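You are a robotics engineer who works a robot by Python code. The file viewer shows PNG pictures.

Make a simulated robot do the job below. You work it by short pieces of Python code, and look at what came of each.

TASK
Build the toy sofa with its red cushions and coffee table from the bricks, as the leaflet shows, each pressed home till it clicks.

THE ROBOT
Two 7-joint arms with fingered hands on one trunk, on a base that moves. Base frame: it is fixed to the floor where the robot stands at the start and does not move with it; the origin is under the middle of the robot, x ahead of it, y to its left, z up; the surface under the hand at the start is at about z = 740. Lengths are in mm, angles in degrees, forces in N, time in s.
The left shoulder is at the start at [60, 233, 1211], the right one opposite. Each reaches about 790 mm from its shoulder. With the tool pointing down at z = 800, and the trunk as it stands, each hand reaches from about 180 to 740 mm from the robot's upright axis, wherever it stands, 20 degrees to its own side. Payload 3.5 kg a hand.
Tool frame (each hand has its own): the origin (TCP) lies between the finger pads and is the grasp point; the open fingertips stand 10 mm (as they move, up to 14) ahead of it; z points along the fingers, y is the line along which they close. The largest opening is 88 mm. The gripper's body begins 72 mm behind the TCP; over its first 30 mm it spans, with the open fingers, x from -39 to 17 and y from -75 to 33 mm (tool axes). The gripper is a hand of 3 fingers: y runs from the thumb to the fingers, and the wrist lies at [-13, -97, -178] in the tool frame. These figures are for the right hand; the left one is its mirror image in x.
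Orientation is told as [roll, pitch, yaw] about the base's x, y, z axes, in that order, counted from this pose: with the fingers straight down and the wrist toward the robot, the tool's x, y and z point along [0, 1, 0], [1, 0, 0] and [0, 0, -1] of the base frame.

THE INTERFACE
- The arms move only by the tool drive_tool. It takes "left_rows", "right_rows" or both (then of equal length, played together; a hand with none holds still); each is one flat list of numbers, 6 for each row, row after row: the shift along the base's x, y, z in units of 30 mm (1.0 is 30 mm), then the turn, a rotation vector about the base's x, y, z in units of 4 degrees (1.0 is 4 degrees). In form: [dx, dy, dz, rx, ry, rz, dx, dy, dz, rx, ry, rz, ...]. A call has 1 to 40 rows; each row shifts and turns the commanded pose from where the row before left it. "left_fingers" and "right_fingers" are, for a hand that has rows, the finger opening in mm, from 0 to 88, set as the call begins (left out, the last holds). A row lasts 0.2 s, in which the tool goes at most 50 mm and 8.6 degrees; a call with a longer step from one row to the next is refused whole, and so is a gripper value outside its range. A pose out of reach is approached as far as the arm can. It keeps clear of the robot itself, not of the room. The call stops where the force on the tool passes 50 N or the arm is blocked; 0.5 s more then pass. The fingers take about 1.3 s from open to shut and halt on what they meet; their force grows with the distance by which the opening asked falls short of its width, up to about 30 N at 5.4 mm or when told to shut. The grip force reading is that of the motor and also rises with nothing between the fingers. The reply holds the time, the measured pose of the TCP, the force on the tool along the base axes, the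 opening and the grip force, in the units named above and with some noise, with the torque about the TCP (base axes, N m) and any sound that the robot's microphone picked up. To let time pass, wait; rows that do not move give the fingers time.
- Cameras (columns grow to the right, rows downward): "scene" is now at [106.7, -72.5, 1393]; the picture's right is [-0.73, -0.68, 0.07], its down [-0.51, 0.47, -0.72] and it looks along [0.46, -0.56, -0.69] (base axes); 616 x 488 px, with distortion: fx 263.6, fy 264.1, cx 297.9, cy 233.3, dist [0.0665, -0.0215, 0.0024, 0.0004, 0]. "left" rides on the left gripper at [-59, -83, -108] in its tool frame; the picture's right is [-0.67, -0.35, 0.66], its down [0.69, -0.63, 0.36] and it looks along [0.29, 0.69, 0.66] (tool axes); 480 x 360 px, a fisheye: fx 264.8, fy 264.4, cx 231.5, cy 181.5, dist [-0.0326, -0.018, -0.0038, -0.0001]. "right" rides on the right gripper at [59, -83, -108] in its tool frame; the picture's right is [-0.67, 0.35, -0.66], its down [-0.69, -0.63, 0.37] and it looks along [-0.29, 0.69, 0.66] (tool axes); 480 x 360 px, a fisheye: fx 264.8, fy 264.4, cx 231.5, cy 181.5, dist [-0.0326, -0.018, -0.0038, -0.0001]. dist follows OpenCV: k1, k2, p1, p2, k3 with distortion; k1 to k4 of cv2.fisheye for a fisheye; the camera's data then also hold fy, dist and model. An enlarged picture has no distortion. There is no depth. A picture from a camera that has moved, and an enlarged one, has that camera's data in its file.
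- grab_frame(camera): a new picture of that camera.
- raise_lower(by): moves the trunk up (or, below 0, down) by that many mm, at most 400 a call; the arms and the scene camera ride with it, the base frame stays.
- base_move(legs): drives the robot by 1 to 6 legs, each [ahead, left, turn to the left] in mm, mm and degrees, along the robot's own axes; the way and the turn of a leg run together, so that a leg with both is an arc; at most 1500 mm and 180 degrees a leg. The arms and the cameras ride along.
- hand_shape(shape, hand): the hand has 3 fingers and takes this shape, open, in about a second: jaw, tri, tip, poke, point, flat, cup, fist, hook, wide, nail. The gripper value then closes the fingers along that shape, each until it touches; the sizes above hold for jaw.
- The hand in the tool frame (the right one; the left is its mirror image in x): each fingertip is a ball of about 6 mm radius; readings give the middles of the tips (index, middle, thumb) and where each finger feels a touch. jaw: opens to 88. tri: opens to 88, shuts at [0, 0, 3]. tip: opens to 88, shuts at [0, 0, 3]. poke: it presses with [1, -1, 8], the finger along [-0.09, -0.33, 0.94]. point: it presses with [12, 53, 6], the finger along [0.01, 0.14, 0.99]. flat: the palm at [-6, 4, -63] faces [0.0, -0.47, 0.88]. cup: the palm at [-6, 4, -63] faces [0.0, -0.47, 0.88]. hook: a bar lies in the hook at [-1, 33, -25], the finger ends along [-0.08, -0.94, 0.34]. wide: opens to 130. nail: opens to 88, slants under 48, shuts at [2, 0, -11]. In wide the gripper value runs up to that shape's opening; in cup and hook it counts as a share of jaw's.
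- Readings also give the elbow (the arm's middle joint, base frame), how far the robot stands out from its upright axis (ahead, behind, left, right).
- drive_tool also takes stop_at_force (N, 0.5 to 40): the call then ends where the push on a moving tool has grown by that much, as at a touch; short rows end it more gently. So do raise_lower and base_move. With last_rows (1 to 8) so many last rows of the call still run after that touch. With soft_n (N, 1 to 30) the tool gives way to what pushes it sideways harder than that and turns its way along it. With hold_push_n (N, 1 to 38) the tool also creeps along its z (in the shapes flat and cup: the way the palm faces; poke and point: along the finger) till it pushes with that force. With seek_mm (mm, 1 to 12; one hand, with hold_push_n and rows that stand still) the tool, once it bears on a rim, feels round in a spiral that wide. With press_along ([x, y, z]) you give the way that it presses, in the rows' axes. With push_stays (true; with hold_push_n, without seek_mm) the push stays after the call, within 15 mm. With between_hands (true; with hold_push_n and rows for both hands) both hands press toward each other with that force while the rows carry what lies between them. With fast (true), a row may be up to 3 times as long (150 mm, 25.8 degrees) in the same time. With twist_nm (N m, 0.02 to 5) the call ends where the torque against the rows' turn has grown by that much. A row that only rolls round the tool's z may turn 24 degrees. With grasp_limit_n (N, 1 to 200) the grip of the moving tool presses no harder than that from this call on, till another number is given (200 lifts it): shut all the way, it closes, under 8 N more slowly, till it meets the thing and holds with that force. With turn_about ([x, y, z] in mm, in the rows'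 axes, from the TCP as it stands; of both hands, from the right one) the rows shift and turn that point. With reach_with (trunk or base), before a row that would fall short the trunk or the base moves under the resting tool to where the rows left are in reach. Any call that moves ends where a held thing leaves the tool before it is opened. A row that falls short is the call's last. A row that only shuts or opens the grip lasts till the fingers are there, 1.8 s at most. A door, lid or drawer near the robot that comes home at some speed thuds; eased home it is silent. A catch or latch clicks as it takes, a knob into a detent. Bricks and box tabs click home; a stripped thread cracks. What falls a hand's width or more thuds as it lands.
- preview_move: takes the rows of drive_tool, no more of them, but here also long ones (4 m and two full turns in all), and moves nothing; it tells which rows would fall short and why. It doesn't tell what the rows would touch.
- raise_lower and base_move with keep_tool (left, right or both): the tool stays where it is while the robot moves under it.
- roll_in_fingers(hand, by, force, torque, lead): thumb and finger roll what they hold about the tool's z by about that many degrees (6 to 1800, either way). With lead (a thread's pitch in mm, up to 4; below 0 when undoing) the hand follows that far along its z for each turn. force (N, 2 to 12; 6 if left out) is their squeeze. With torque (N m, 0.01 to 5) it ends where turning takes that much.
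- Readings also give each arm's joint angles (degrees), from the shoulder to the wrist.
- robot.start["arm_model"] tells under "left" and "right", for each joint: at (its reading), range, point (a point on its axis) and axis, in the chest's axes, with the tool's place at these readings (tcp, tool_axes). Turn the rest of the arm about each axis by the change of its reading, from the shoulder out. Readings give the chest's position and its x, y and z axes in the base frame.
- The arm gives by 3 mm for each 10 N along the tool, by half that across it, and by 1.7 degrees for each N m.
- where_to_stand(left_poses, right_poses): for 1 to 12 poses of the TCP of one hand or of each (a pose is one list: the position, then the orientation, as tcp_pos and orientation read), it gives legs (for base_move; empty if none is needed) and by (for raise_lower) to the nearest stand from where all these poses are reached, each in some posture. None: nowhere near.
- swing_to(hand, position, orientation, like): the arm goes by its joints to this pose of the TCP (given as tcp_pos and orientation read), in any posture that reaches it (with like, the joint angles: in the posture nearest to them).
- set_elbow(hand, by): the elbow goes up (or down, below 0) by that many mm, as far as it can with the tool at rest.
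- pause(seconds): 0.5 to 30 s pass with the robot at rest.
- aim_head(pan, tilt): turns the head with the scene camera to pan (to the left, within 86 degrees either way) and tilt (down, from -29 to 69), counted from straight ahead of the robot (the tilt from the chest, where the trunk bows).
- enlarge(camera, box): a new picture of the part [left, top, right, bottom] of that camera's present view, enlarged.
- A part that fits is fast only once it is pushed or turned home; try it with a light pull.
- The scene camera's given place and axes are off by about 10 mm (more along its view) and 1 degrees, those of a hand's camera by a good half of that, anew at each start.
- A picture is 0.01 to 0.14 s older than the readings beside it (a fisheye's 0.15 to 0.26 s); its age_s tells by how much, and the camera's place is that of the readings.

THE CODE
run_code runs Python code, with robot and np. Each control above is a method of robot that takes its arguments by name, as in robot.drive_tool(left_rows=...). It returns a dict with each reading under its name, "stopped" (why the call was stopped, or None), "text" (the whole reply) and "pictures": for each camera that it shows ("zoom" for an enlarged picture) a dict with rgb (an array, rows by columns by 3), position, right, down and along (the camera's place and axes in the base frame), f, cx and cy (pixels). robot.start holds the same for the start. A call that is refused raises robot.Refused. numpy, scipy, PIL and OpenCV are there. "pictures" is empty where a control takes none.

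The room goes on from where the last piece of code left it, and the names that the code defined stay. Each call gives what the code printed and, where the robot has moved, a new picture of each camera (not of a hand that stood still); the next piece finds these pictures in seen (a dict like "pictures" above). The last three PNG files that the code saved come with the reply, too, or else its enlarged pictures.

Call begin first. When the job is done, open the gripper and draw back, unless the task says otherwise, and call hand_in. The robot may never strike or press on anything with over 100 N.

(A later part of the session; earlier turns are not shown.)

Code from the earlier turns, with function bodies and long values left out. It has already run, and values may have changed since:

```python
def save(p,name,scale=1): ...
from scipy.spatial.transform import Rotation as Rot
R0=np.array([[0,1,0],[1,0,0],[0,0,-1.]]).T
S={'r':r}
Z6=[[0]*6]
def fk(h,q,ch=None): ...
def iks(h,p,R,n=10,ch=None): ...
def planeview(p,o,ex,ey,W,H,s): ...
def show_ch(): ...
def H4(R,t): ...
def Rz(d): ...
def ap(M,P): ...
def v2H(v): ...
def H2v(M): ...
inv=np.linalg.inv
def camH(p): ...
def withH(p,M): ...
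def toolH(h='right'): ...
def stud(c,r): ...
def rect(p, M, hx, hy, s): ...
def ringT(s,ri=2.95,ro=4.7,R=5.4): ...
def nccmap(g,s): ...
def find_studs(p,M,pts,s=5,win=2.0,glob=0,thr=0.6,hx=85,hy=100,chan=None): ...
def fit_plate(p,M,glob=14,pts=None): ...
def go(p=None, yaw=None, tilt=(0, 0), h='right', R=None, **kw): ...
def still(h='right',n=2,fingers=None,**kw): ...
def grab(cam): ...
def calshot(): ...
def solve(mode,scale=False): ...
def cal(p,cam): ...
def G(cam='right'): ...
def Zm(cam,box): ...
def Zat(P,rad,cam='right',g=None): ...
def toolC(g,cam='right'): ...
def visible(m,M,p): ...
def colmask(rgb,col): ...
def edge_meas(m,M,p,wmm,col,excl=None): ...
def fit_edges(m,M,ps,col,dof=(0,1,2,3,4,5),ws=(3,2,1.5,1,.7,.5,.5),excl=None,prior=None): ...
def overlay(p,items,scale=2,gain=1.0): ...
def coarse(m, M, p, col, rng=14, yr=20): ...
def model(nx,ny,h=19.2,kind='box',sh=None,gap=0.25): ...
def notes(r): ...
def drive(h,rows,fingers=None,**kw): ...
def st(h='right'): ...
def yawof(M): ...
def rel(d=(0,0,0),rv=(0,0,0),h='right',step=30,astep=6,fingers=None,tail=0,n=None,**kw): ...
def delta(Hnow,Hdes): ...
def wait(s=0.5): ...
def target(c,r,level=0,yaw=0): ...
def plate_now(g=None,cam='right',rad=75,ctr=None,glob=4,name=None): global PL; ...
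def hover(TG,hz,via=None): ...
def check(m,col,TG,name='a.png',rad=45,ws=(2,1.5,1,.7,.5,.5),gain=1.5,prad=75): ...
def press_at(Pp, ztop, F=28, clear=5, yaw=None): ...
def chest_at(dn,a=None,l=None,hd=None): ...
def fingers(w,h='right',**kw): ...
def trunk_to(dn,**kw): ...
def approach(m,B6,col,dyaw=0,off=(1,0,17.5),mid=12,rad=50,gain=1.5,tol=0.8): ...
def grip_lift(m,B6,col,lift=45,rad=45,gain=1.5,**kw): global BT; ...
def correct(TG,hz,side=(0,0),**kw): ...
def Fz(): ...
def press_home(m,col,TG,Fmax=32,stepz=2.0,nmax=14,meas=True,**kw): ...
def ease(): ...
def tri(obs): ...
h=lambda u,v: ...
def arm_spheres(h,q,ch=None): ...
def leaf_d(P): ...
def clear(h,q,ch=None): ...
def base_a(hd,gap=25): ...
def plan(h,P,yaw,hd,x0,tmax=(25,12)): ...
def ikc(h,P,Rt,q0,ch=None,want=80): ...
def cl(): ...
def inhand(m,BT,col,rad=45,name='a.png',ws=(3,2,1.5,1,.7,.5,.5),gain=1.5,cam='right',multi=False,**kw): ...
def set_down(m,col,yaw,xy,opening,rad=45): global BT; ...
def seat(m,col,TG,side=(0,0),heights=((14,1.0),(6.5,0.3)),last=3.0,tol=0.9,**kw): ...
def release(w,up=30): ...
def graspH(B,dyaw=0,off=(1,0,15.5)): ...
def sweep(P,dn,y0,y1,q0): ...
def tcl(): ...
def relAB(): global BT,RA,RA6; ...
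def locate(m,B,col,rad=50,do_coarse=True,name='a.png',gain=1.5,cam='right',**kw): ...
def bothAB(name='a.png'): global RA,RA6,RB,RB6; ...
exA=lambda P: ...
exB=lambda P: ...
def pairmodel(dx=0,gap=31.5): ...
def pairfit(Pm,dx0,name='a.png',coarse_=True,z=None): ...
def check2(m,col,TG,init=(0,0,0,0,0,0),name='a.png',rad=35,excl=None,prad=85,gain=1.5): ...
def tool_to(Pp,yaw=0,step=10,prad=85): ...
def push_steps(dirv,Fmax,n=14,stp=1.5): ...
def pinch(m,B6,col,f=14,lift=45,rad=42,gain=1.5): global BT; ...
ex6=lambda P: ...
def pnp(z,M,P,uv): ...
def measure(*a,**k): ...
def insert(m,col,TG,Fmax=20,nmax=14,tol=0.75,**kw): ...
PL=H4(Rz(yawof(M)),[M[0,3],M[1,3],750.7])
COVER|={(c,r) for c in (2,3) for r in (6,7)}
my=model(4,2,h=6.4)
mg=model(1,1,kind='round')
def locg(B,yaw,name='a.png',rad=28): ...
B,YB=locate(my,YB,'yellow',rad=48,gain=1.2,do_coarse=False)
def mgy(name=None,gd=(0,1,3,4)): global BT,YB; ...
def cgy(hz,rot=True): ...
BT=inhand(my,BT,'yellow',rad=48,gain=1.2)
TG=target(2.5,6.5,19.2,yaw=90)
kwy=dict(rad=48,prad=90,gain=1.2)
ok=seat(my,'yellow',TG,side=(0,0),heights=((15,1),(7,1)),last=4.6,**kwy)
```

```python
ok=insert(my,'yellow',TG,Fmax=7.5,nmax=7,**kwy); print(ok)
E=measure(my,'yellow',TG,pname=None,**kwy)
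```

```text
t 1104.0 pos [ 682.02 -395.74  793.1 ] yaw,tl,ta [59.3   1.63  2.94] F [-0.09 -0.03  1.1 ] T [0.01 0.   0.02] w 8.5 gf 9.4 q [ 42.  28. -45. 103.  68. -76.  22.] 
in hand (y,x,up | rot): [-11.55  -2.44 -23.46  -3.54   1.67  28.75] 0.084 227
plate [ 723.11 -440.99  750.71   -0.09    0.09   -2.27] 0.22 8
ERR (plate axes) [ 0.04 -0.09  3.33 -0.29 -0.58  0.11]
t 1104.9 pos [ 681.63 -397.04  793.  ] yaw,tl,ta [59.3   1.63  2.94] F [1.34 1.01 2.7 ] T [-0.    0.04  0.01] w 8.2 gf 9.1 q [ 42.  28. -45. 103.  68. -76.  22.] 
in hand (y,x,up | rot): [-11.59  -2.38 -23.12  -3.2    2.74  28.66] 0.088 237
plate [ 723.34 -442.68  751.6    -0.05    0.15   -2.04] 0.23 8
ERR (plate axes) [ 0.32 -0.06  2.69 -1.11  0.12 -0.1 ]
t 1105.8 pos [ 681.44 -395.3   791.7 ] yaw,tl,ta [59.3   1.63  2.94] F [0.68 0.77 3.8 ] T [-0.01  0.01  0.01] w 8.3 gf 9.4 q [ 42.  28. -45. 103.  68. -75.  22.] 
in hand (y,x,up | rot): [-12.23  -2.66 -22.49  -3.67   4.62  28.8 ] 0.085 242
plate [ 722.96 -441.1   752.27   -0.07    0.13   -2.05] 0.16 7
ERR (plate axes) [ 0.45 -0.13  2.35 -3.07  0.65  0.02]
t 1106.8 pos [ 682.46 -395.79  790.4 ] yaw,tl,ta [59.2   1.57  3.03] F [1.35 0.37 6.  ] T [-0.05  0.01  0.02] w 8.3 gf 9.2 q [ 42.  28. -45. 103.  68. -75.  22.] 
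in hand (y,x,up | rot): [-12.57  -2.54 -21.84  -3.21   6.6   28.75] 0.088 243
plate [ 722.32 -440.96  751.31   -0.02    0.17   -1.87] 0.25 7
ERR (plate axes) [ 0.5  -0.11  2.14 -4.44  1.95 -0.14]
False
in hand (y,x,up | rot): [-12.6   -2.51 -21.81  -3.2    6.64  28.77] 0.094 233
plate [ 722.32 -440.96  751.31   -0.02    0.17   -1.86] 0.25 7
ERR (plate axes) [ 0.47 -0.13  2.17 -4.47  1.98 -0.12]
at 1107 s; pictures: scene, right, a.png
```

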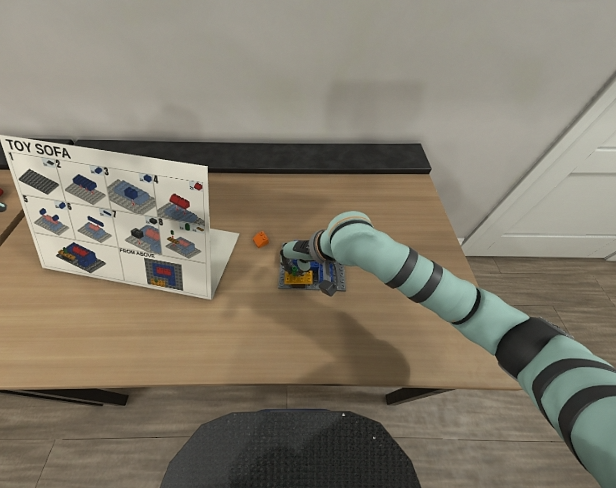

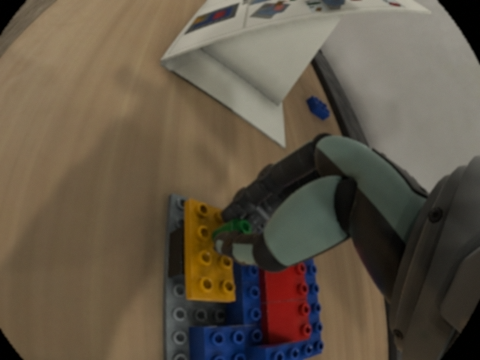

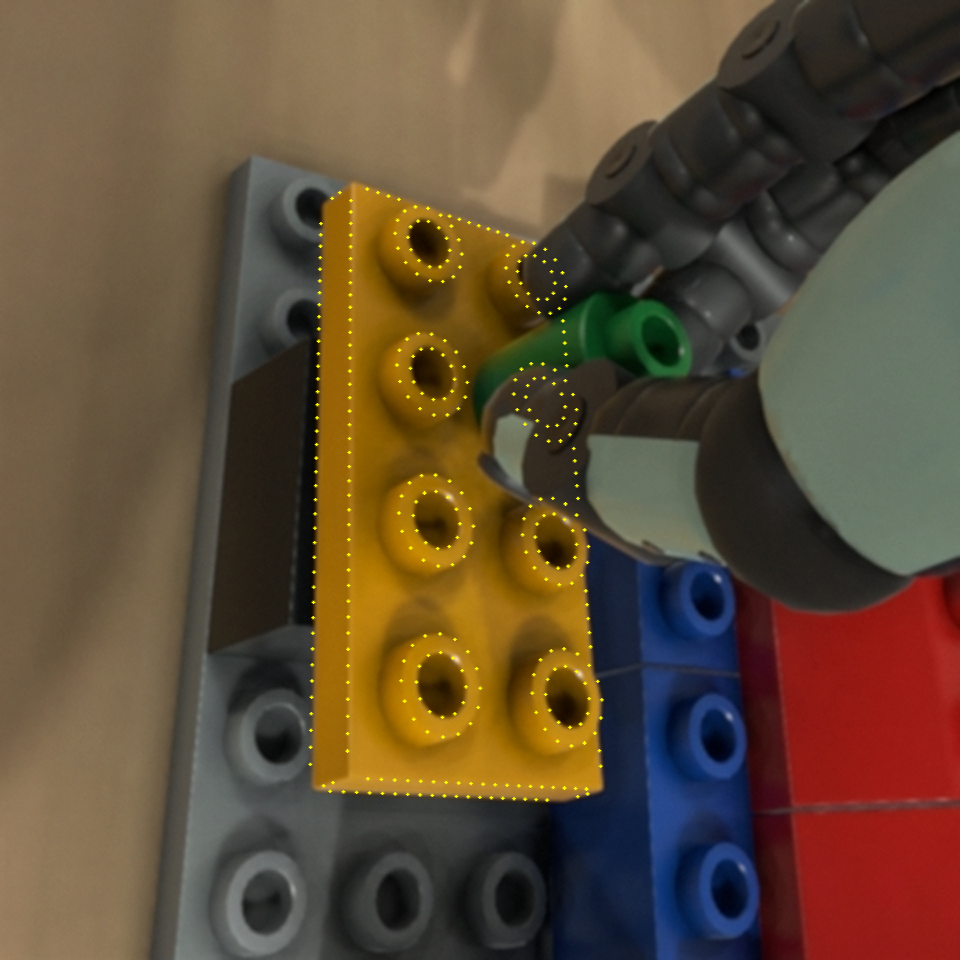

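```python
ease(); still(n=1,fingers=22); rel([0,0,14],step=5); fingers(56); wait()
COVER|={(c,r) for c in (1,4) for r in (6,7)}|{(c,5) for c in range(1,6)}
Ey=check2(my,'yellow',TG,(0,0,2,2,4,0),name='b.png',rad=48,prad=90,gain=1.2)
ft=np.array(S['r']['right_fingertips']); th=ft[2]; print(ft)
yaw=62; Ry=Rz(yaw)
Pc=stud(3,7)+[1.5,1.5,19.2+6.4]        # stud top of the yellow plate (plate frame z is at the base plate's stud tops)
P=Pc-Ry[:,0]*(th[1]-1.0)-Ry[:,1]*th[0]+[0,0,9.8+3+5]
tool_to(P,yaw,step=5,prad=90); st()
g=G(); z=Zat(ap(PL@TG,[0,0,10]),50,'right',g); save(np.clip(z['rgb']*1.3,0,255).astype(np.uint8),'a.png')
zs=Zat(ap(PL@TG,[0,0,15]),60,'scene'); save(np.clip(zs['rgb']*1.4,0,255).astype(np.uint8),'c.png')
```

```text
t 1107.7 pos [ 681.22 -396.76  790.6 ] yaw,tl,ta [59.2   1.76  2.91] F [0.18 0.7  1.4 ] T [-0.03  0.05 -0.01] w 7.4 gf 8.9 q [ 42.  28. -45. 103.  68. -76.  22.] 
plate [ 723.16 -441.71  751.38   -0.13    0.1    -2.11] 0.18 10
placed vs target [ 0.15 -0.62  1.99  2.38  4.09  0.17] 0.058 254
[[  4.7  34.    3.2]
 [-10.1  34.3   4.5]
 [ -0.4 -34.9   2.1]]
plate [ 723.16 -441.74  751.38   -0.13    0.11   -2.11] 0.17 11
plate [ 724.38 -439.94  751.97   -0.13    0.12   -2.11] 0.24 7
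t 1113.5 pos [ 687.06 -380.9   795.5 ] yaw,tl,ta [60.1   0.14 -0.04] F [-0.04  0.41  0.2 ] T [-0.02  0.   -0.01] w 54.8 gf 0.0 q [ 46.  26. -47. 101.  66. -78.  25.]
at 1114 s; pictures: scene, right, b.png, a.png, c.png
```

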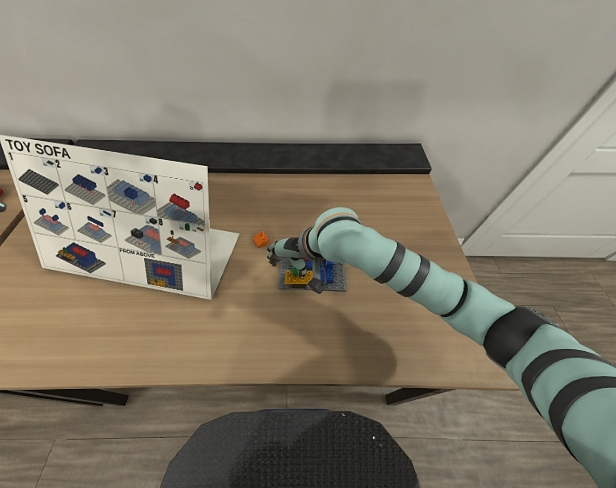

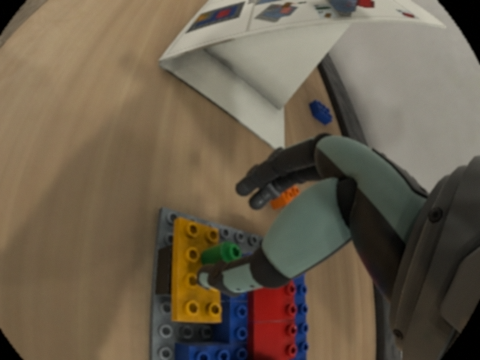

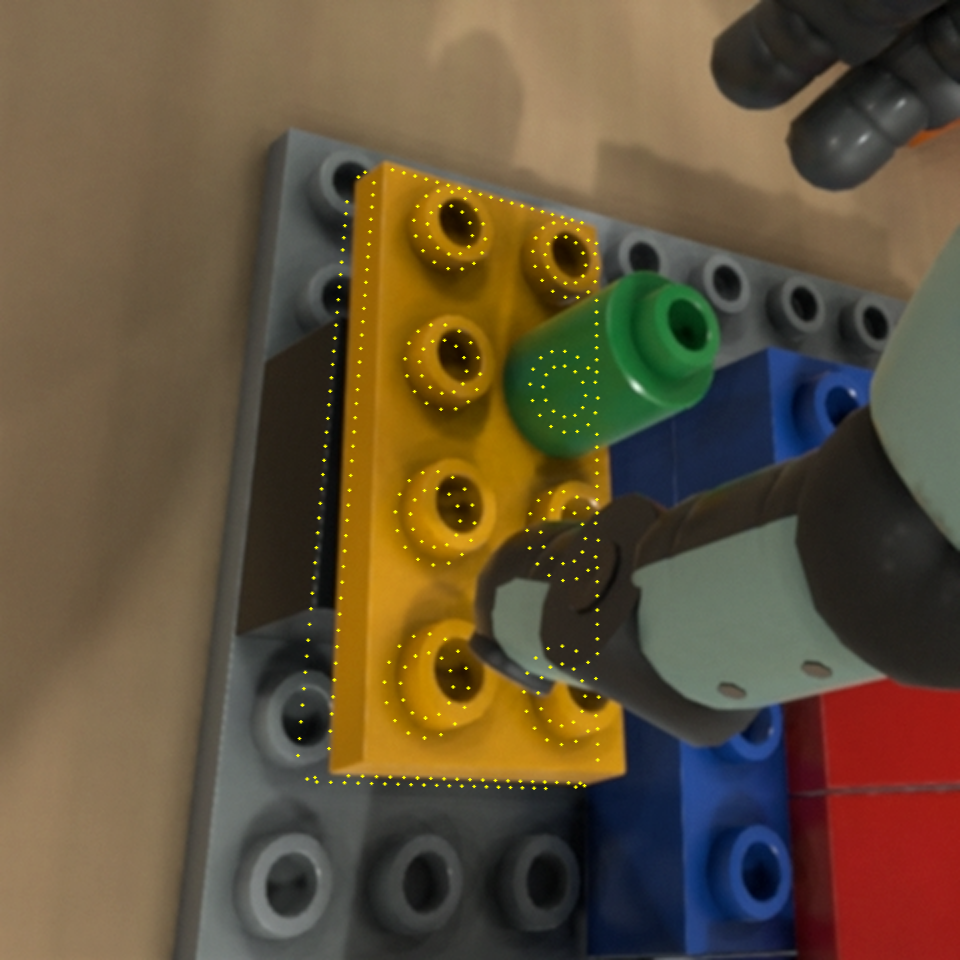

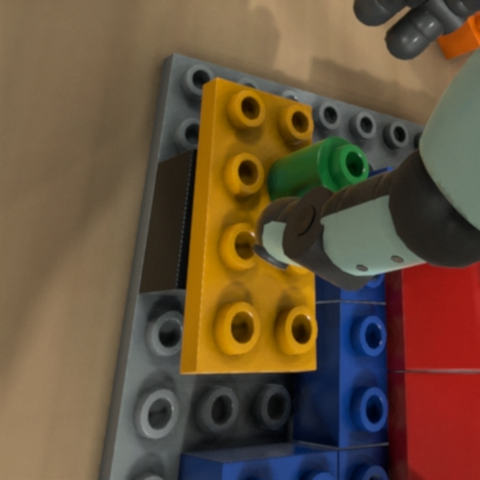

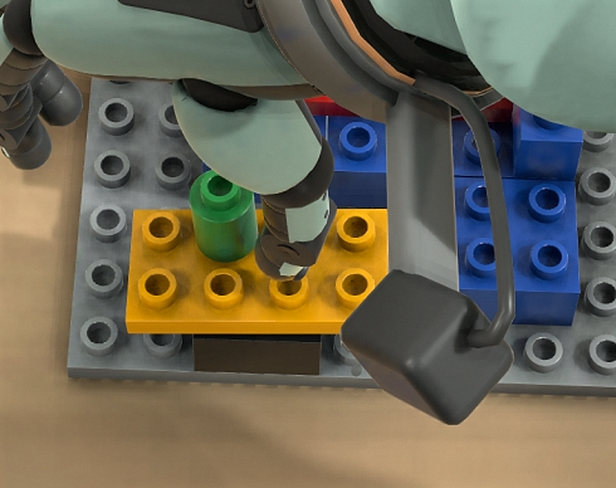

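```python
rel([0,0,-2.5],tail=2); st()
ok=push_steps([0,0,-1],15,n=12,stp=1.4); print(ok,S['r'].get('right_touch'),S['r']['right_fingertips'])
Ey=check2(my,'yellow',TG,(0,0,1,-1,-1,0),name='b.png',rad=48,prad=90,gain=1.2)
zs=Zat(ap(PL@TG,[0,0,15]),60,'scene'); save(np.clip(zs['rgb']*1.4,0,255).astype(np.uint8),'c.png')
```

```text
t 1114.2 pos [ 687.65 -381.97  792.  ] yaw,tl,ta [60.1   0.14 -0.04] F [ 0.07 -0.5   1.2 ] T [-0.03  0.01  0.  ] w 54.8 gf 0.0 q [ 45.  26. -47. 101.  66. -78.  24.] 
t 1115.1 pos [ 686.89 -380.43  791.  ] yaw,tl,ta [60.1   0.14 -0.04] F [-0.68 -1.09  0.2 ] T [-0.02 -0.02 -0.02] w 54.8 gf 0.0 q [ 45.  26. -47. 101.  66. -77.  24.] 
t 1116.0 pos [ 688.21 -381.77  789.  ] yaw,tl,ta [60.1   0.14 -0.04] F [-0.39  0.5   0.6 ] T [-0.05  0.05  0.02] w 54.8 gf 0.0 q [ 45.  26. -47. 100.  66. -77.  24.] 
t 1117.3 pos [ 687.58 -381.78  788.1 ] yaw,tl,ta [60.1   0.24 -0.21] F [ 0.61 -0.53  4.1 ] T [-0.14  0.07  0.01] w 59.4 gf 0.1 q [ 45.  26. -48. 100.  66. -77.  24.] 
t 1118.2 pos [ 687.19 -381.28  787.2 ] yaw,tl,ta [60.1   0.36 -0.02] F [0.19 0.07 3.8 ] T [-0.14  0.09 -0.02] w 55.8 gf 0.0 q [ 45.  26. -48. 100.  66. -77.  24.] 
t 1119.2 pos [ 687.86 -381.68  787.2 ] yaw,tl,ta [60.1   0.41 -0.11] F [-1.47 -0.94  4.5 ] T [-0.13  0.11 -0.04] w 55.6 gf 0.0 q [ 45.  26. -48. 100.  66. -77.  24.] 
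t 1120.3 pos [ 687.66 -382.92  786.8 ] yaw,tl,ta [60.1   0.41 -0.11] F [-1.51 -0.53  5.6 ] T [-0.24  0.14 -0.05] w 58.9 gf 0.1 q [ 45.  26. -48. 100.  66. -77.  24.] 
t 1121.4 pos [ 686.61 -382.34  785.9 ] yaw,tl,ta [60.1   0.42 -0.33] F [-1.16 -2.11  8.4 ] T [-0.34  0.18 -0.03] w 54.2 gf 0.1 q [ 45.  26. -48. 100.  66. -77.  24.] 
t 1122.5 pos [ 687.78 -382.35  786.2 ] yaw,tl,ta [59.9   0.52 -0.51] F [-1.34 -1.01 12.6 ] T [-0.47  0.24 -0.05] w 57.3 gf 0.0 q [ 45.  26. -48. 100.  66. -77.  24.] 
t 1123.6 pos [ 686.98 -381.89  785.  ] yaw,tl,ta [59.9   0.54 -0.73] F [-0.62 -2.13 15.8 ] T [-0.55  0.32  0.04] w 55.3 gf 0.0 q [ 45.  26. -48.  99.  66. -77.  24.] 
False [None, None, [-0.5, -38.1, 7.9]] [[4.7, 34.0, 3.2], [-9.6, 33.6, 3.7], [0.6, -34.4, 1.7]]
plate [ 722.42 -440.51  750.95   -0.12    0.12   -2.06] 0.28 6
placed vs target [ 0.11 -0.7   1.42 -4.69 -3.7   0.02] 0.071 236
at 1124 s; pictures: scene, right, b.png, c.png
```

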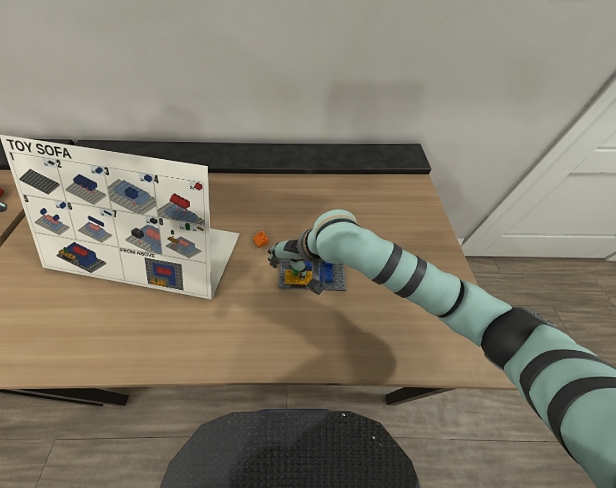

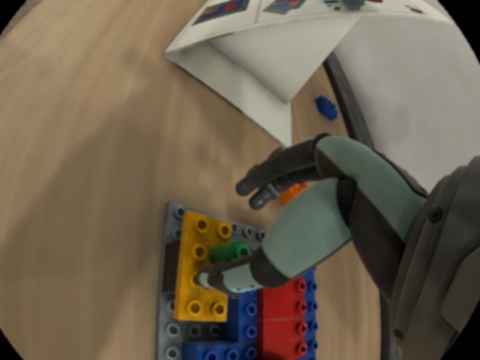

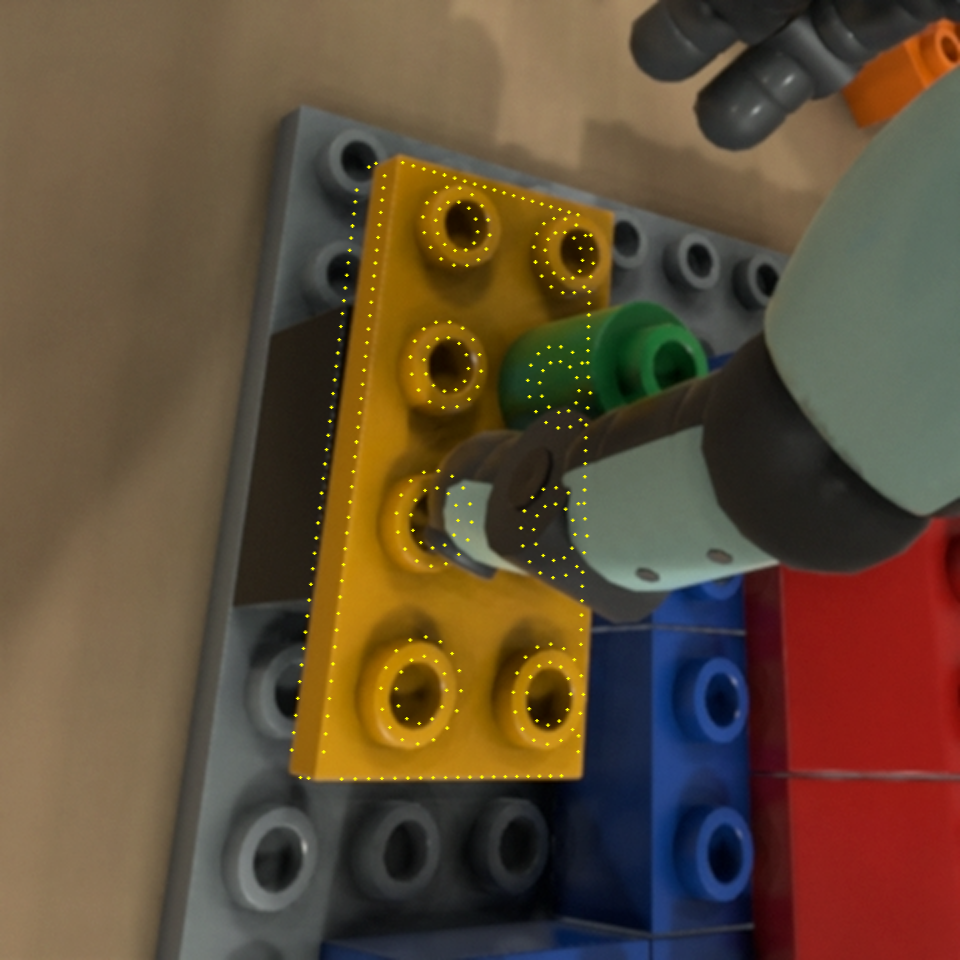

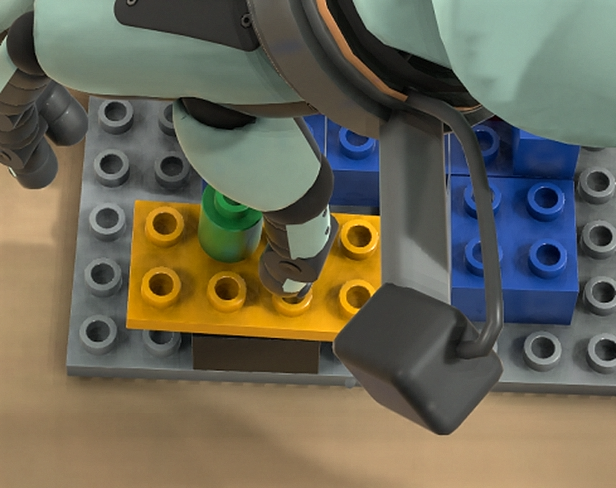

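```python
ease(); rel([0,0,28],step=6); fingers(36); wait(); ft=np.array(S['r']['right_fingertips']); print(ft)
M=plate_now(rad=90); M=H4(Rz(yawof(M)),M[:3,3])
ztop=19.2+6.4
Rt=Rz(yawof(M)+90)@Rot.from_euler('y',-1.0,degrees=True).as_matrix()@R0
print('tool y',Rt[:,1])
Pc=stud(2.5,6.5)+[-1.5,0,ztop+10]
d,rv=delta(toolC(G()),H4(Rt,ap(M,Pc+[0,0,28]))); rel(d,rv,step=10,astep=4,tail=1); wait()
for hz in (16,8):
    g=G(); M2=plate_now(g,rad=90); M=M2 if M2 is not None else M
    d,rv=delta(toolC(g),H4(Rt,ap(M,Pc+[0,0,hz]))); print(d,rv); r=rel(d,rv,step=4,tail=2); wait(); st()
    if abs(Fz())>2.5: break
g=G(); z=Zat(ap(PL@TG,[0,0,10]),50,'right',g); save(np.clip(z['rgb']*1.3,0,255).astype(np.uint8),'a.png')
zs=Zat(ap(PL@TG,[0,0,15]),60,'scene'); save(np.clip(zs['rgb']*1.4,0,255).astype(np.uint8),'c.png')
```

```text
t 1126.0 pos [ 686.41 -382.09  786.8 ] yaw,tl,ta [60.2   0.26  0.15] F [-0.6   0.21  0.1 ] T [-0.02 -0.01  0.02] w 54.7 gf 0.0 q [ 45.  26. -48. 100.  65. -77.  24.] 
[[  5.1  22.9   3.9]
 [ -8.7  23.9   3.8]
 [  0.3 -25.7   1.7]]
plate [ 725.46 -438.61  751.48   -0.1     0.13   -2.5 ] 0.22 9
tool y [0.04 1.   0.02]
plate [ 725.67 -439.41  751.4    -0.15    0.09   -2.69] 0.29 10
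[  0.15   0.66 -12.29] [-0.21  0.26  0.01]
t 1133.4 pos [ 676.02 -403.06  803.  ] yaw,tl,ta [87.4   0.07  0.7 ] F [ 0.49  0.7  -0.4 ] T [-0.02 -0.04  0.  ] w 36.3 gf 0.1 q [ 49.  30. -46.  97.  92. -80.  -9.] 
plate [ 724.6  -437.91  750.97   -0.13    0.12   -2.71] 0.19 9
[ 0.38 -1.24 -7.96] [ 0.24 -0.1   0.03]
t 1135.0 pos [ 677.37 -405.98  794.5 ] yaw,tl,ta [87.5  -0.04  1.  ] F [ 0.09  0.35 -0.1 ] T [ 0.    0.02 -0.02] w 36.3 gf 0.0 q [ 48.  30. -46.  96.  92. -78. -11.]
at 1135 s; pictures: scene, right, a.png, c.png
```

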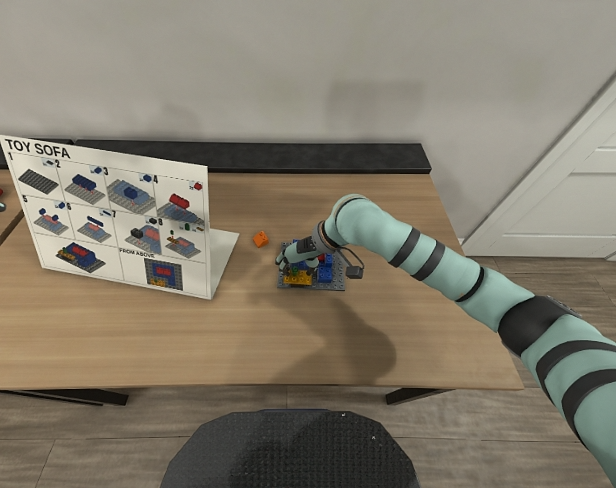

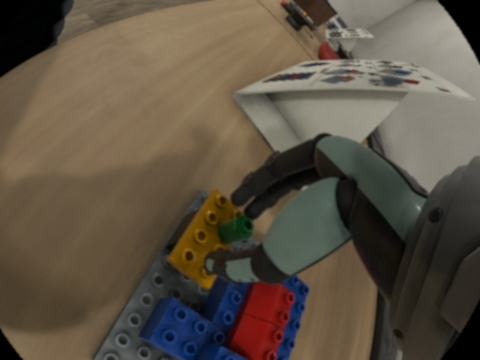

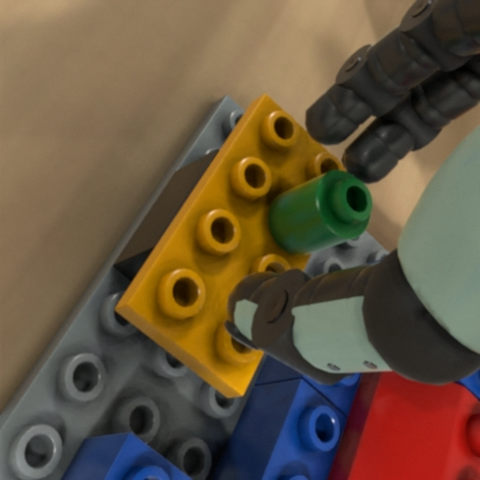

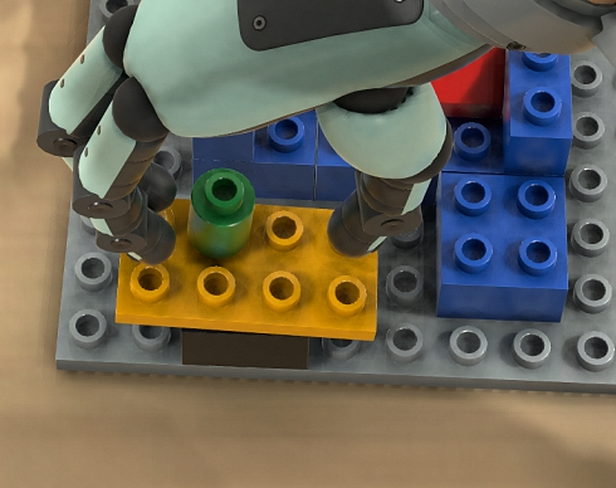

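```python
rel([-0.5,0,-2],tail=2); st()
ok=push_steps([0,0,-1],20,n=16,stp=1.4); print(ok,S['r'].get('right_touch'),S['r']['right_fingertips'])
g=G(); z=Zat(ap(PL@TG,[0,0,10]),50,'right',g); save(np.clip(z['rgb']*1.3,0,255).astype(np.uint8),'a.png')
zs=Zat(ap(PL@TG,[0,0,15]),60,'scene'); save(np.clip(zs['rgb']*1.4,0,255).astype(np.uint8),'c.png')
```

```text
t 1135.7 pos [ 677.04 -405.03  794.1 ] yaw,tl,ta [87.5  -0.04  1.  ] F [0.85 0.3  0.5 ] T [0.01 0.03 0.  ] w 36.3 gf 0.0 q [ 48.  30. -46.  96.  91. -78. -12.] 
t 1136.6 pos [ 676.04 -405.81  790.7 ] yaw,tl,ta [87.5  -0.04  1.  ] F [1.33 0.15 0.6 ] T [-0.01  0.05 -0.02] w 36.3 gf 0.2 q [ 48.  30. -46.  96.  91. -78. -12.] 
t 1137.6 pos [ 675.97 -405.31  790.6 ] yaw,tl,ta [87.5  -0.04  1.  ] F [-0.63 -0.33 -0.4 ] T [0.01 0.   0.03] w 36.4 gf 0.2 q [ 47.  30. -46.  96.  91. -78. -12.] 
t 1138.6 pos [ 677.37 -404.49  789.5 ] yaw,tl,ta [87.5  -0.15  1.09] F [-0.72 -0.36  3.1 ] T [ 0.1  -0.06  0.02] w 36.8 gf 0.2 q [ 47.  30. -46.  95.  91. -78. -12.] 
t 1139.6 pos [ 676.73 -405.67  788.1 ] yaw,tl,ta [87.5  -0.15  1.19] F [0.71 0.68 3.3 ] T [ 0.08 -0.08 -0.01] w 36.7 gf 0.0 q [ 47.  30. -46.  95.  91. -78. -12.] 
t 1140.5 pos [ 675.45 -404.75  785.8 ] yaw,tl,ta [87.5  -0.15  1.09] F [-0.01  0.63  2.9 ] T [ 0.08 -0.06  0.02] w 37.2 gf 0.1 q [ 47.  30. -46.  95.  91. -78. -12.] 
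t 1141.4 pos [ 675.36 -404.78  785.5 ] yaw,tl,ta [87.5  -0.15  1.19] F [ 0.6  -0.21  3.7 ] T [ 0.08 -0.   -0.01] w 37.2 gf 0.0 q [ 47.  30. -46.  95.  91. -78. -13.] 
t 1142.6 pos [ 675.83 -404.93  786.1 ] yaw,tl,ta [87.5  -0.04  1.  ] F [ 0.97 -0.93  6.1 ] T [-0.06 -0.03  0.  ] w 35.1 gf 0.0 q [ 47.  30. -46.  95.  91. -78. -13.] 
t 1143.5 pos [ 675.23 -403.23  784.7 ] yaw,tl,ta [87.6  -0.15  1.19] F [-1.57 -0.66  7.5 ] T [ 0.07 -0.01  0.03] w 37.1 gf 0.1 q [ 47.  30. -46.  95.  91. -77. -13.] 
t 1144.5 pos [ 675.27 -403.33  785.  ] yaw,tl,ta [87.5  -0.16  1.39] F [ 1.25 -0.83 11.4 ] T [ 0.02 -0.03  0.  ] w 34.7 gf 0.0 q [ 47.  30. -46.  95.  91. -77. -13.] 
t 1145.4 pos [ 675.3  -403.42  784.9 ] yaw,tl,ta [87.5  -0.26  1.39] F [ 1.43 -1.93 12.6 ] T [ 0.19 -0.05 -0.02] w 36.4 gf 0.1 q [ 47.  30. -46.  95.  91. -77. -13.] 
t 1146.4 pos [ 675.23 -403.23  784.6 ] yaw,tl,ta [87.5  -0.17  1.59] F [ 0.96 -2.1  18.1 ] T [ 0.15 -0.01  0.03] w 36.6 gf 0.1 q [ 47.  30. -46.  94.  91. -77. -14.] 
t 1147.5 pos [ 675.2  -403.14  784.4 ] yaw,tl,ta [87.5  -0.07  1.6 ] F [ 0.41 -3.25 18.6 ] T [0.36 0.04 0.05] w 36.9 gf 0.1 q [ 47.  30. -46.  94.  91. -77. -14.] 
t 1148.6 pos [ 675.11 -403.49  784.8 ] yaw,tl,ta [87.4  -0.09  1.9 ] F [ 0.72 -3.24 25.3 ] T [0.17 0.04 0.03] w 34.3 gf 0.0 q [ 47.  30. -46.  94.  91. -77. -14.] 
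False [[8.2, 26.6, 9.8], [-6.3, 22.9, 9.7], [0.9, -24.5, 7.3]] [[4.7, 23.4, 2.9], [-8.4, 23.5, 2.6], [0.5, -23.6, 3.6]]
at 1149 s; pictures: scene, right, a.png, c.png
```

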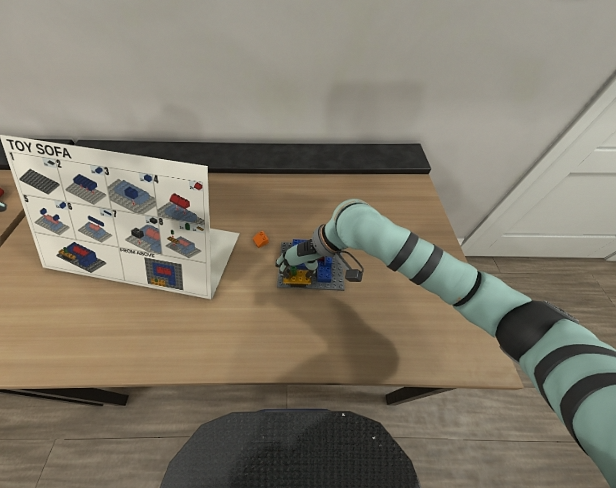

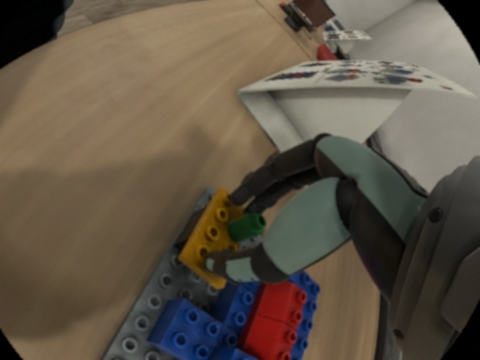

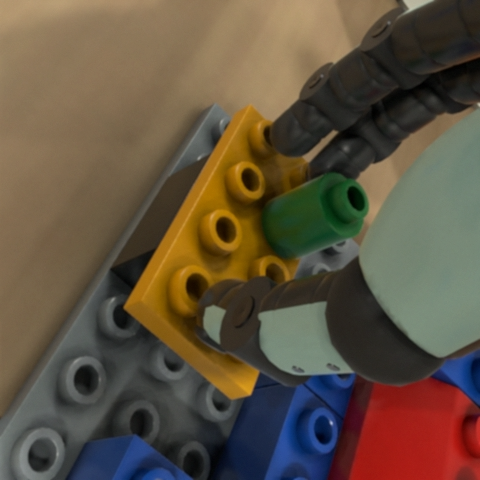

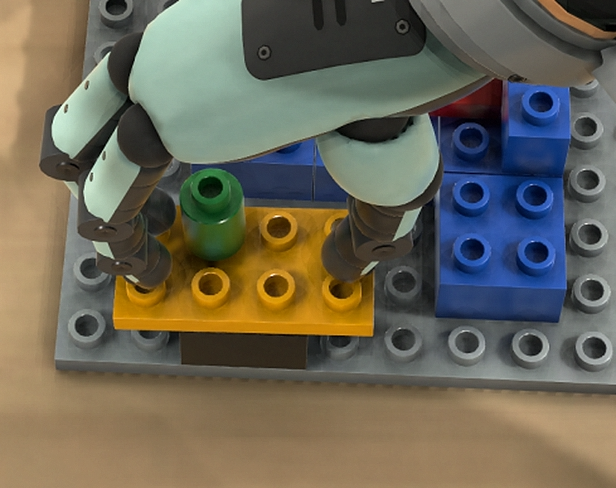

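```python
PL=H4(Rz(-2.65),[724.5,-438.7,750.7])
try: Ey=check2(my,'yellow',TG,(0,0,1,0,3,0),name='b.png',rad=48,prad=90,gain=1.2)
except Exception as e: print(e)
zl=Zat(ap(PL@TG,[0,0,5]),55,'left'); save(np.clip(zl['rgb']*1.4,0,255).astype(np.uint8),'c.png')
```

```text
plate [ 724.48 -438.65  752.62   -0.13    0.09   -2.6 ] 0.24 6
placed vs target [ 1.03 -1.05 -1.55 -1.25  3.01 -0.19] 0.062 207
at 1149 s; pictures: b.png, c.png
```

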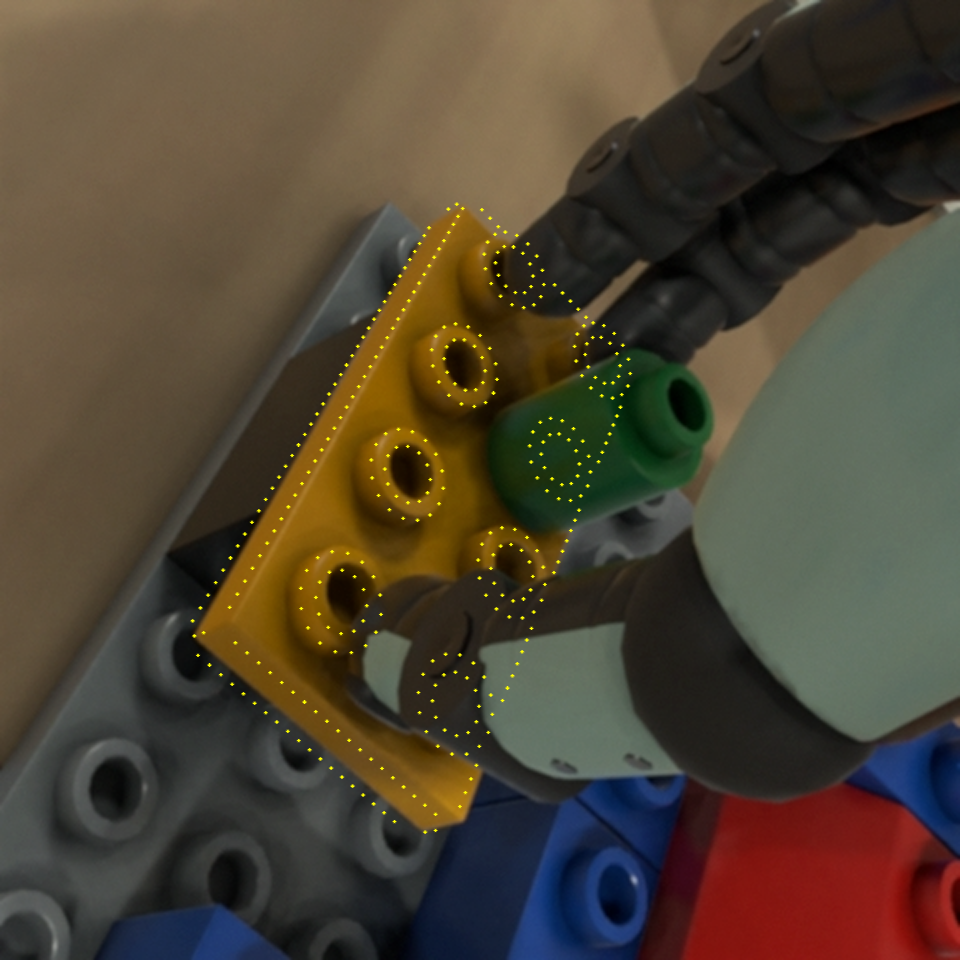

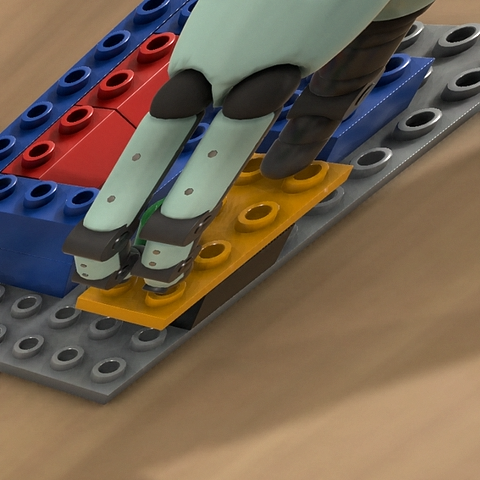

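```python
rel([0,0,4],tail=3,step=2); st()
ok=False
for i in range(5):
    r=rel([0,0.15,-0.42],[1.0,0,0],tail=3); st()
    if 'click' in r['text']: ok=True; break
    if Fz()>24: break
print(ok,S['r'].get('right_touch'))
try: Ey=check2(my,'yellow',TG,(0,0,1,0,1,0),name='b.png',rad=48,prad=90,gain=1.2)
except Exception as e: print(e)
```

```text
t 1149.7 pos [ 675.39 -403.39  784.9 ] yaw,tl,ta [87.4  -0.18  1.79] F [ 2.7  -2.54 14.6 ] T [ 0.3  -0.06 -0.02] w 36.1 gf 0.1 q [ 47.  30. -46.  95.  91. -77. -14.] 
t 1151.0 pos [ 675.02 -403.52  784.6 ] yaw,tl,ta [87.5  -0.5   2.38] F [ 0.25 -1.29 14.9 ] T [ 0.17 -0.03  0.  ] w 34.8 gf 0.2 q [ 46.  30. -46.  95.  91. -76. -14.] 
   >> heard: click
t 1152.3 pos [ 675.68 -403.29  784.2 ] yaw,tl,ta [87.31 -0.17  3.6 ] F [-1.45 -2.21 14.4 ] T [ 0.24 -0.03  0.01] w 37.0 gf 0.1 q [ 46.  30. -45.  94.  92. -75. -16.] 
True [[8.0, 24.7, 10.0], [-7.3, 22.7, 10.6], [-0.7, -25.0, 7.3]]
plate [ 724.91 -438.82  751.07   -0.12    0.1    -2.71] 0.24 6
placed vs target [ 0.93 -0.97 -1.31 -1.27  1.01 -0.18] 0.053 213
at 1152 s; pictures: scene, right, b.png
```

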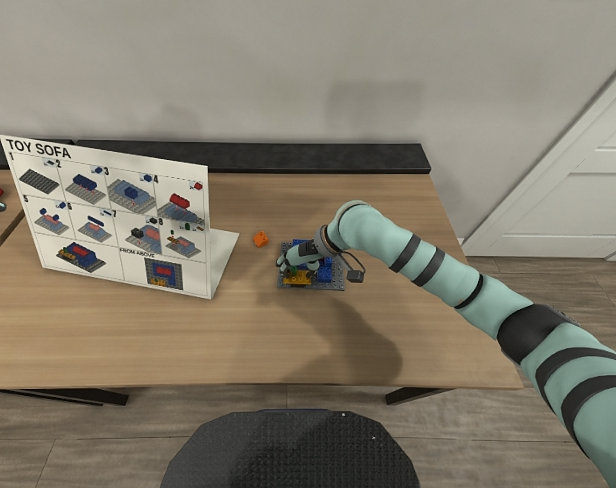

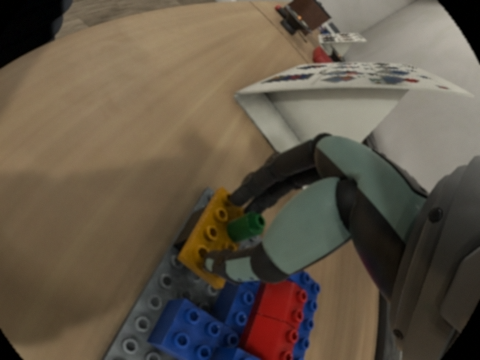

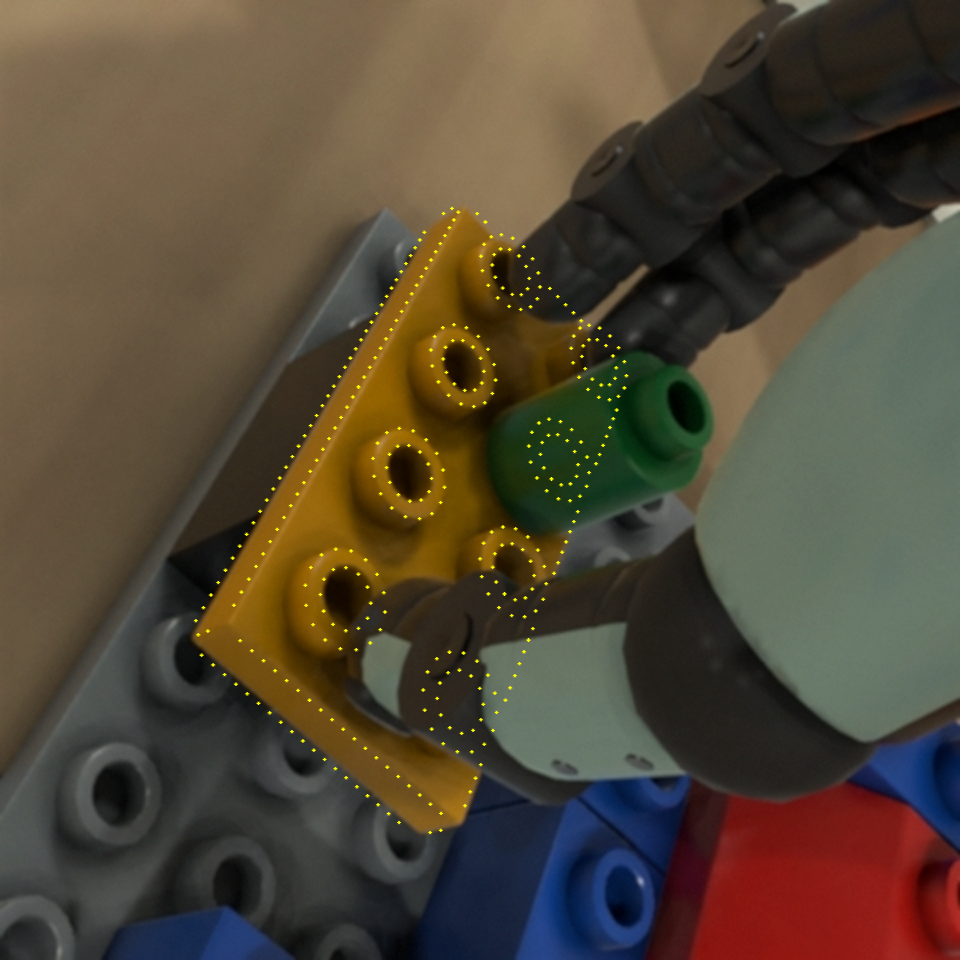

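```python
r=rel([0,0.15,-0.6],[1.0,0,0],tail=3); st(); r=rel([0,0,-1],tail=3); st()
ease(); rel([0,0,36],step=6); fingers(84)
go([672,-420,830],10,astep=4); wait(); st()
M=plate_now(rad=95,name='c.png'); PL=H4(Rz(yawof(M)),[M[0,3],M[1,3],750.7])
Ey=check2(my,'yellow',TG,(0,0,0,0,0,0),name='a.png',rad=48,prad=95,gain=1.2)
TGg=target(2,6,25.6)
z=Zat(ap(S['M']@TGg,[0,0,10]),28); 
for dof in ((0,1,2),(2,),(2,3,4)):
    c=fit_edges(mg,S['M']@TG@v2H(Ey)@H4(np.eye(3),[8,-8,6.4]),z,'green',dof=dof,ws=(2,1.5,1,.7,.5,.5)); print('green vs yellow',H2v(inv(S['M']@TG@v2H(Ey))@c[0]),c[1:])
save(overlay(z,[(mg,c[0])],2,1.5),'b.png')
```

```text
t 1153.2 pos [ 676.   -403.91  783.6 ] yaw,tl,ta [87.41 -0.4   4.39] F [-2.03 -3.26 17.7 ] T [ 0.04 -0.05 -0.03] w 36.3 gf 0.1 q [ 45.  30. -45.  94.  92. -75. -17.] 
t 1154.4 pos [ 676.48 -404.06  783.5 ] yaw,tl,ta [87.41 -0.29  4.29] F [-1.25 -4.26 18.2 ] T [-0.05 -0.02 -0.06] w 37.2 gf 0.0 q [ 45.  30. -45.  94.  92. -75. -17.] 
t 1156.7 pos [ 676.9  -404.34  784.6 ] yaw,tl,ta [87.61 -0.07  4.1 ] F [0.85 0.3  1.6 ] T [ 0.01 -0.04  0.03] w 36.2 gf 0.1 q [ 45.  30. -45.  95.  92. -75. -16.] 
t 1165.5 pos [ 673.12 -419.15  831.1 ] yaw,tl,ta [10.    0.18 -0.13] F [0.12 0.26 0.5 ] T [-0.    0.01 -0.01] w 80.3 gf 0.1 q [  37.   17.  -42.  116.   46. -118.   86.] 
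plate [ 723.14 -437.17  752.64   -0.15    0.19   -2.67] 0.21 16
plate [ 723.2  -437.15  752.62   -0.13    0.16   -2.65] 0.17 16
placed vs target [-0.19 -0.41 -0.54 -0.55  0.15 -0.14] 0.071 286
green vs yellow [ 8.01 -8.12  6.4  -0.    0.   -0.  ] (0.03751139048707483, 55)
green vs yellow [ 8.   -8.    6.56 -0.    0.   -0.  ] (0.04303111094143246, 54)
green vs yellow [ 8.   -7.84  6.26  0.95  0.02 -0.  ] (0.037696876680191976, 55)
at 1166 s; pictures: scene, right, c.png, a.png, b.png
```

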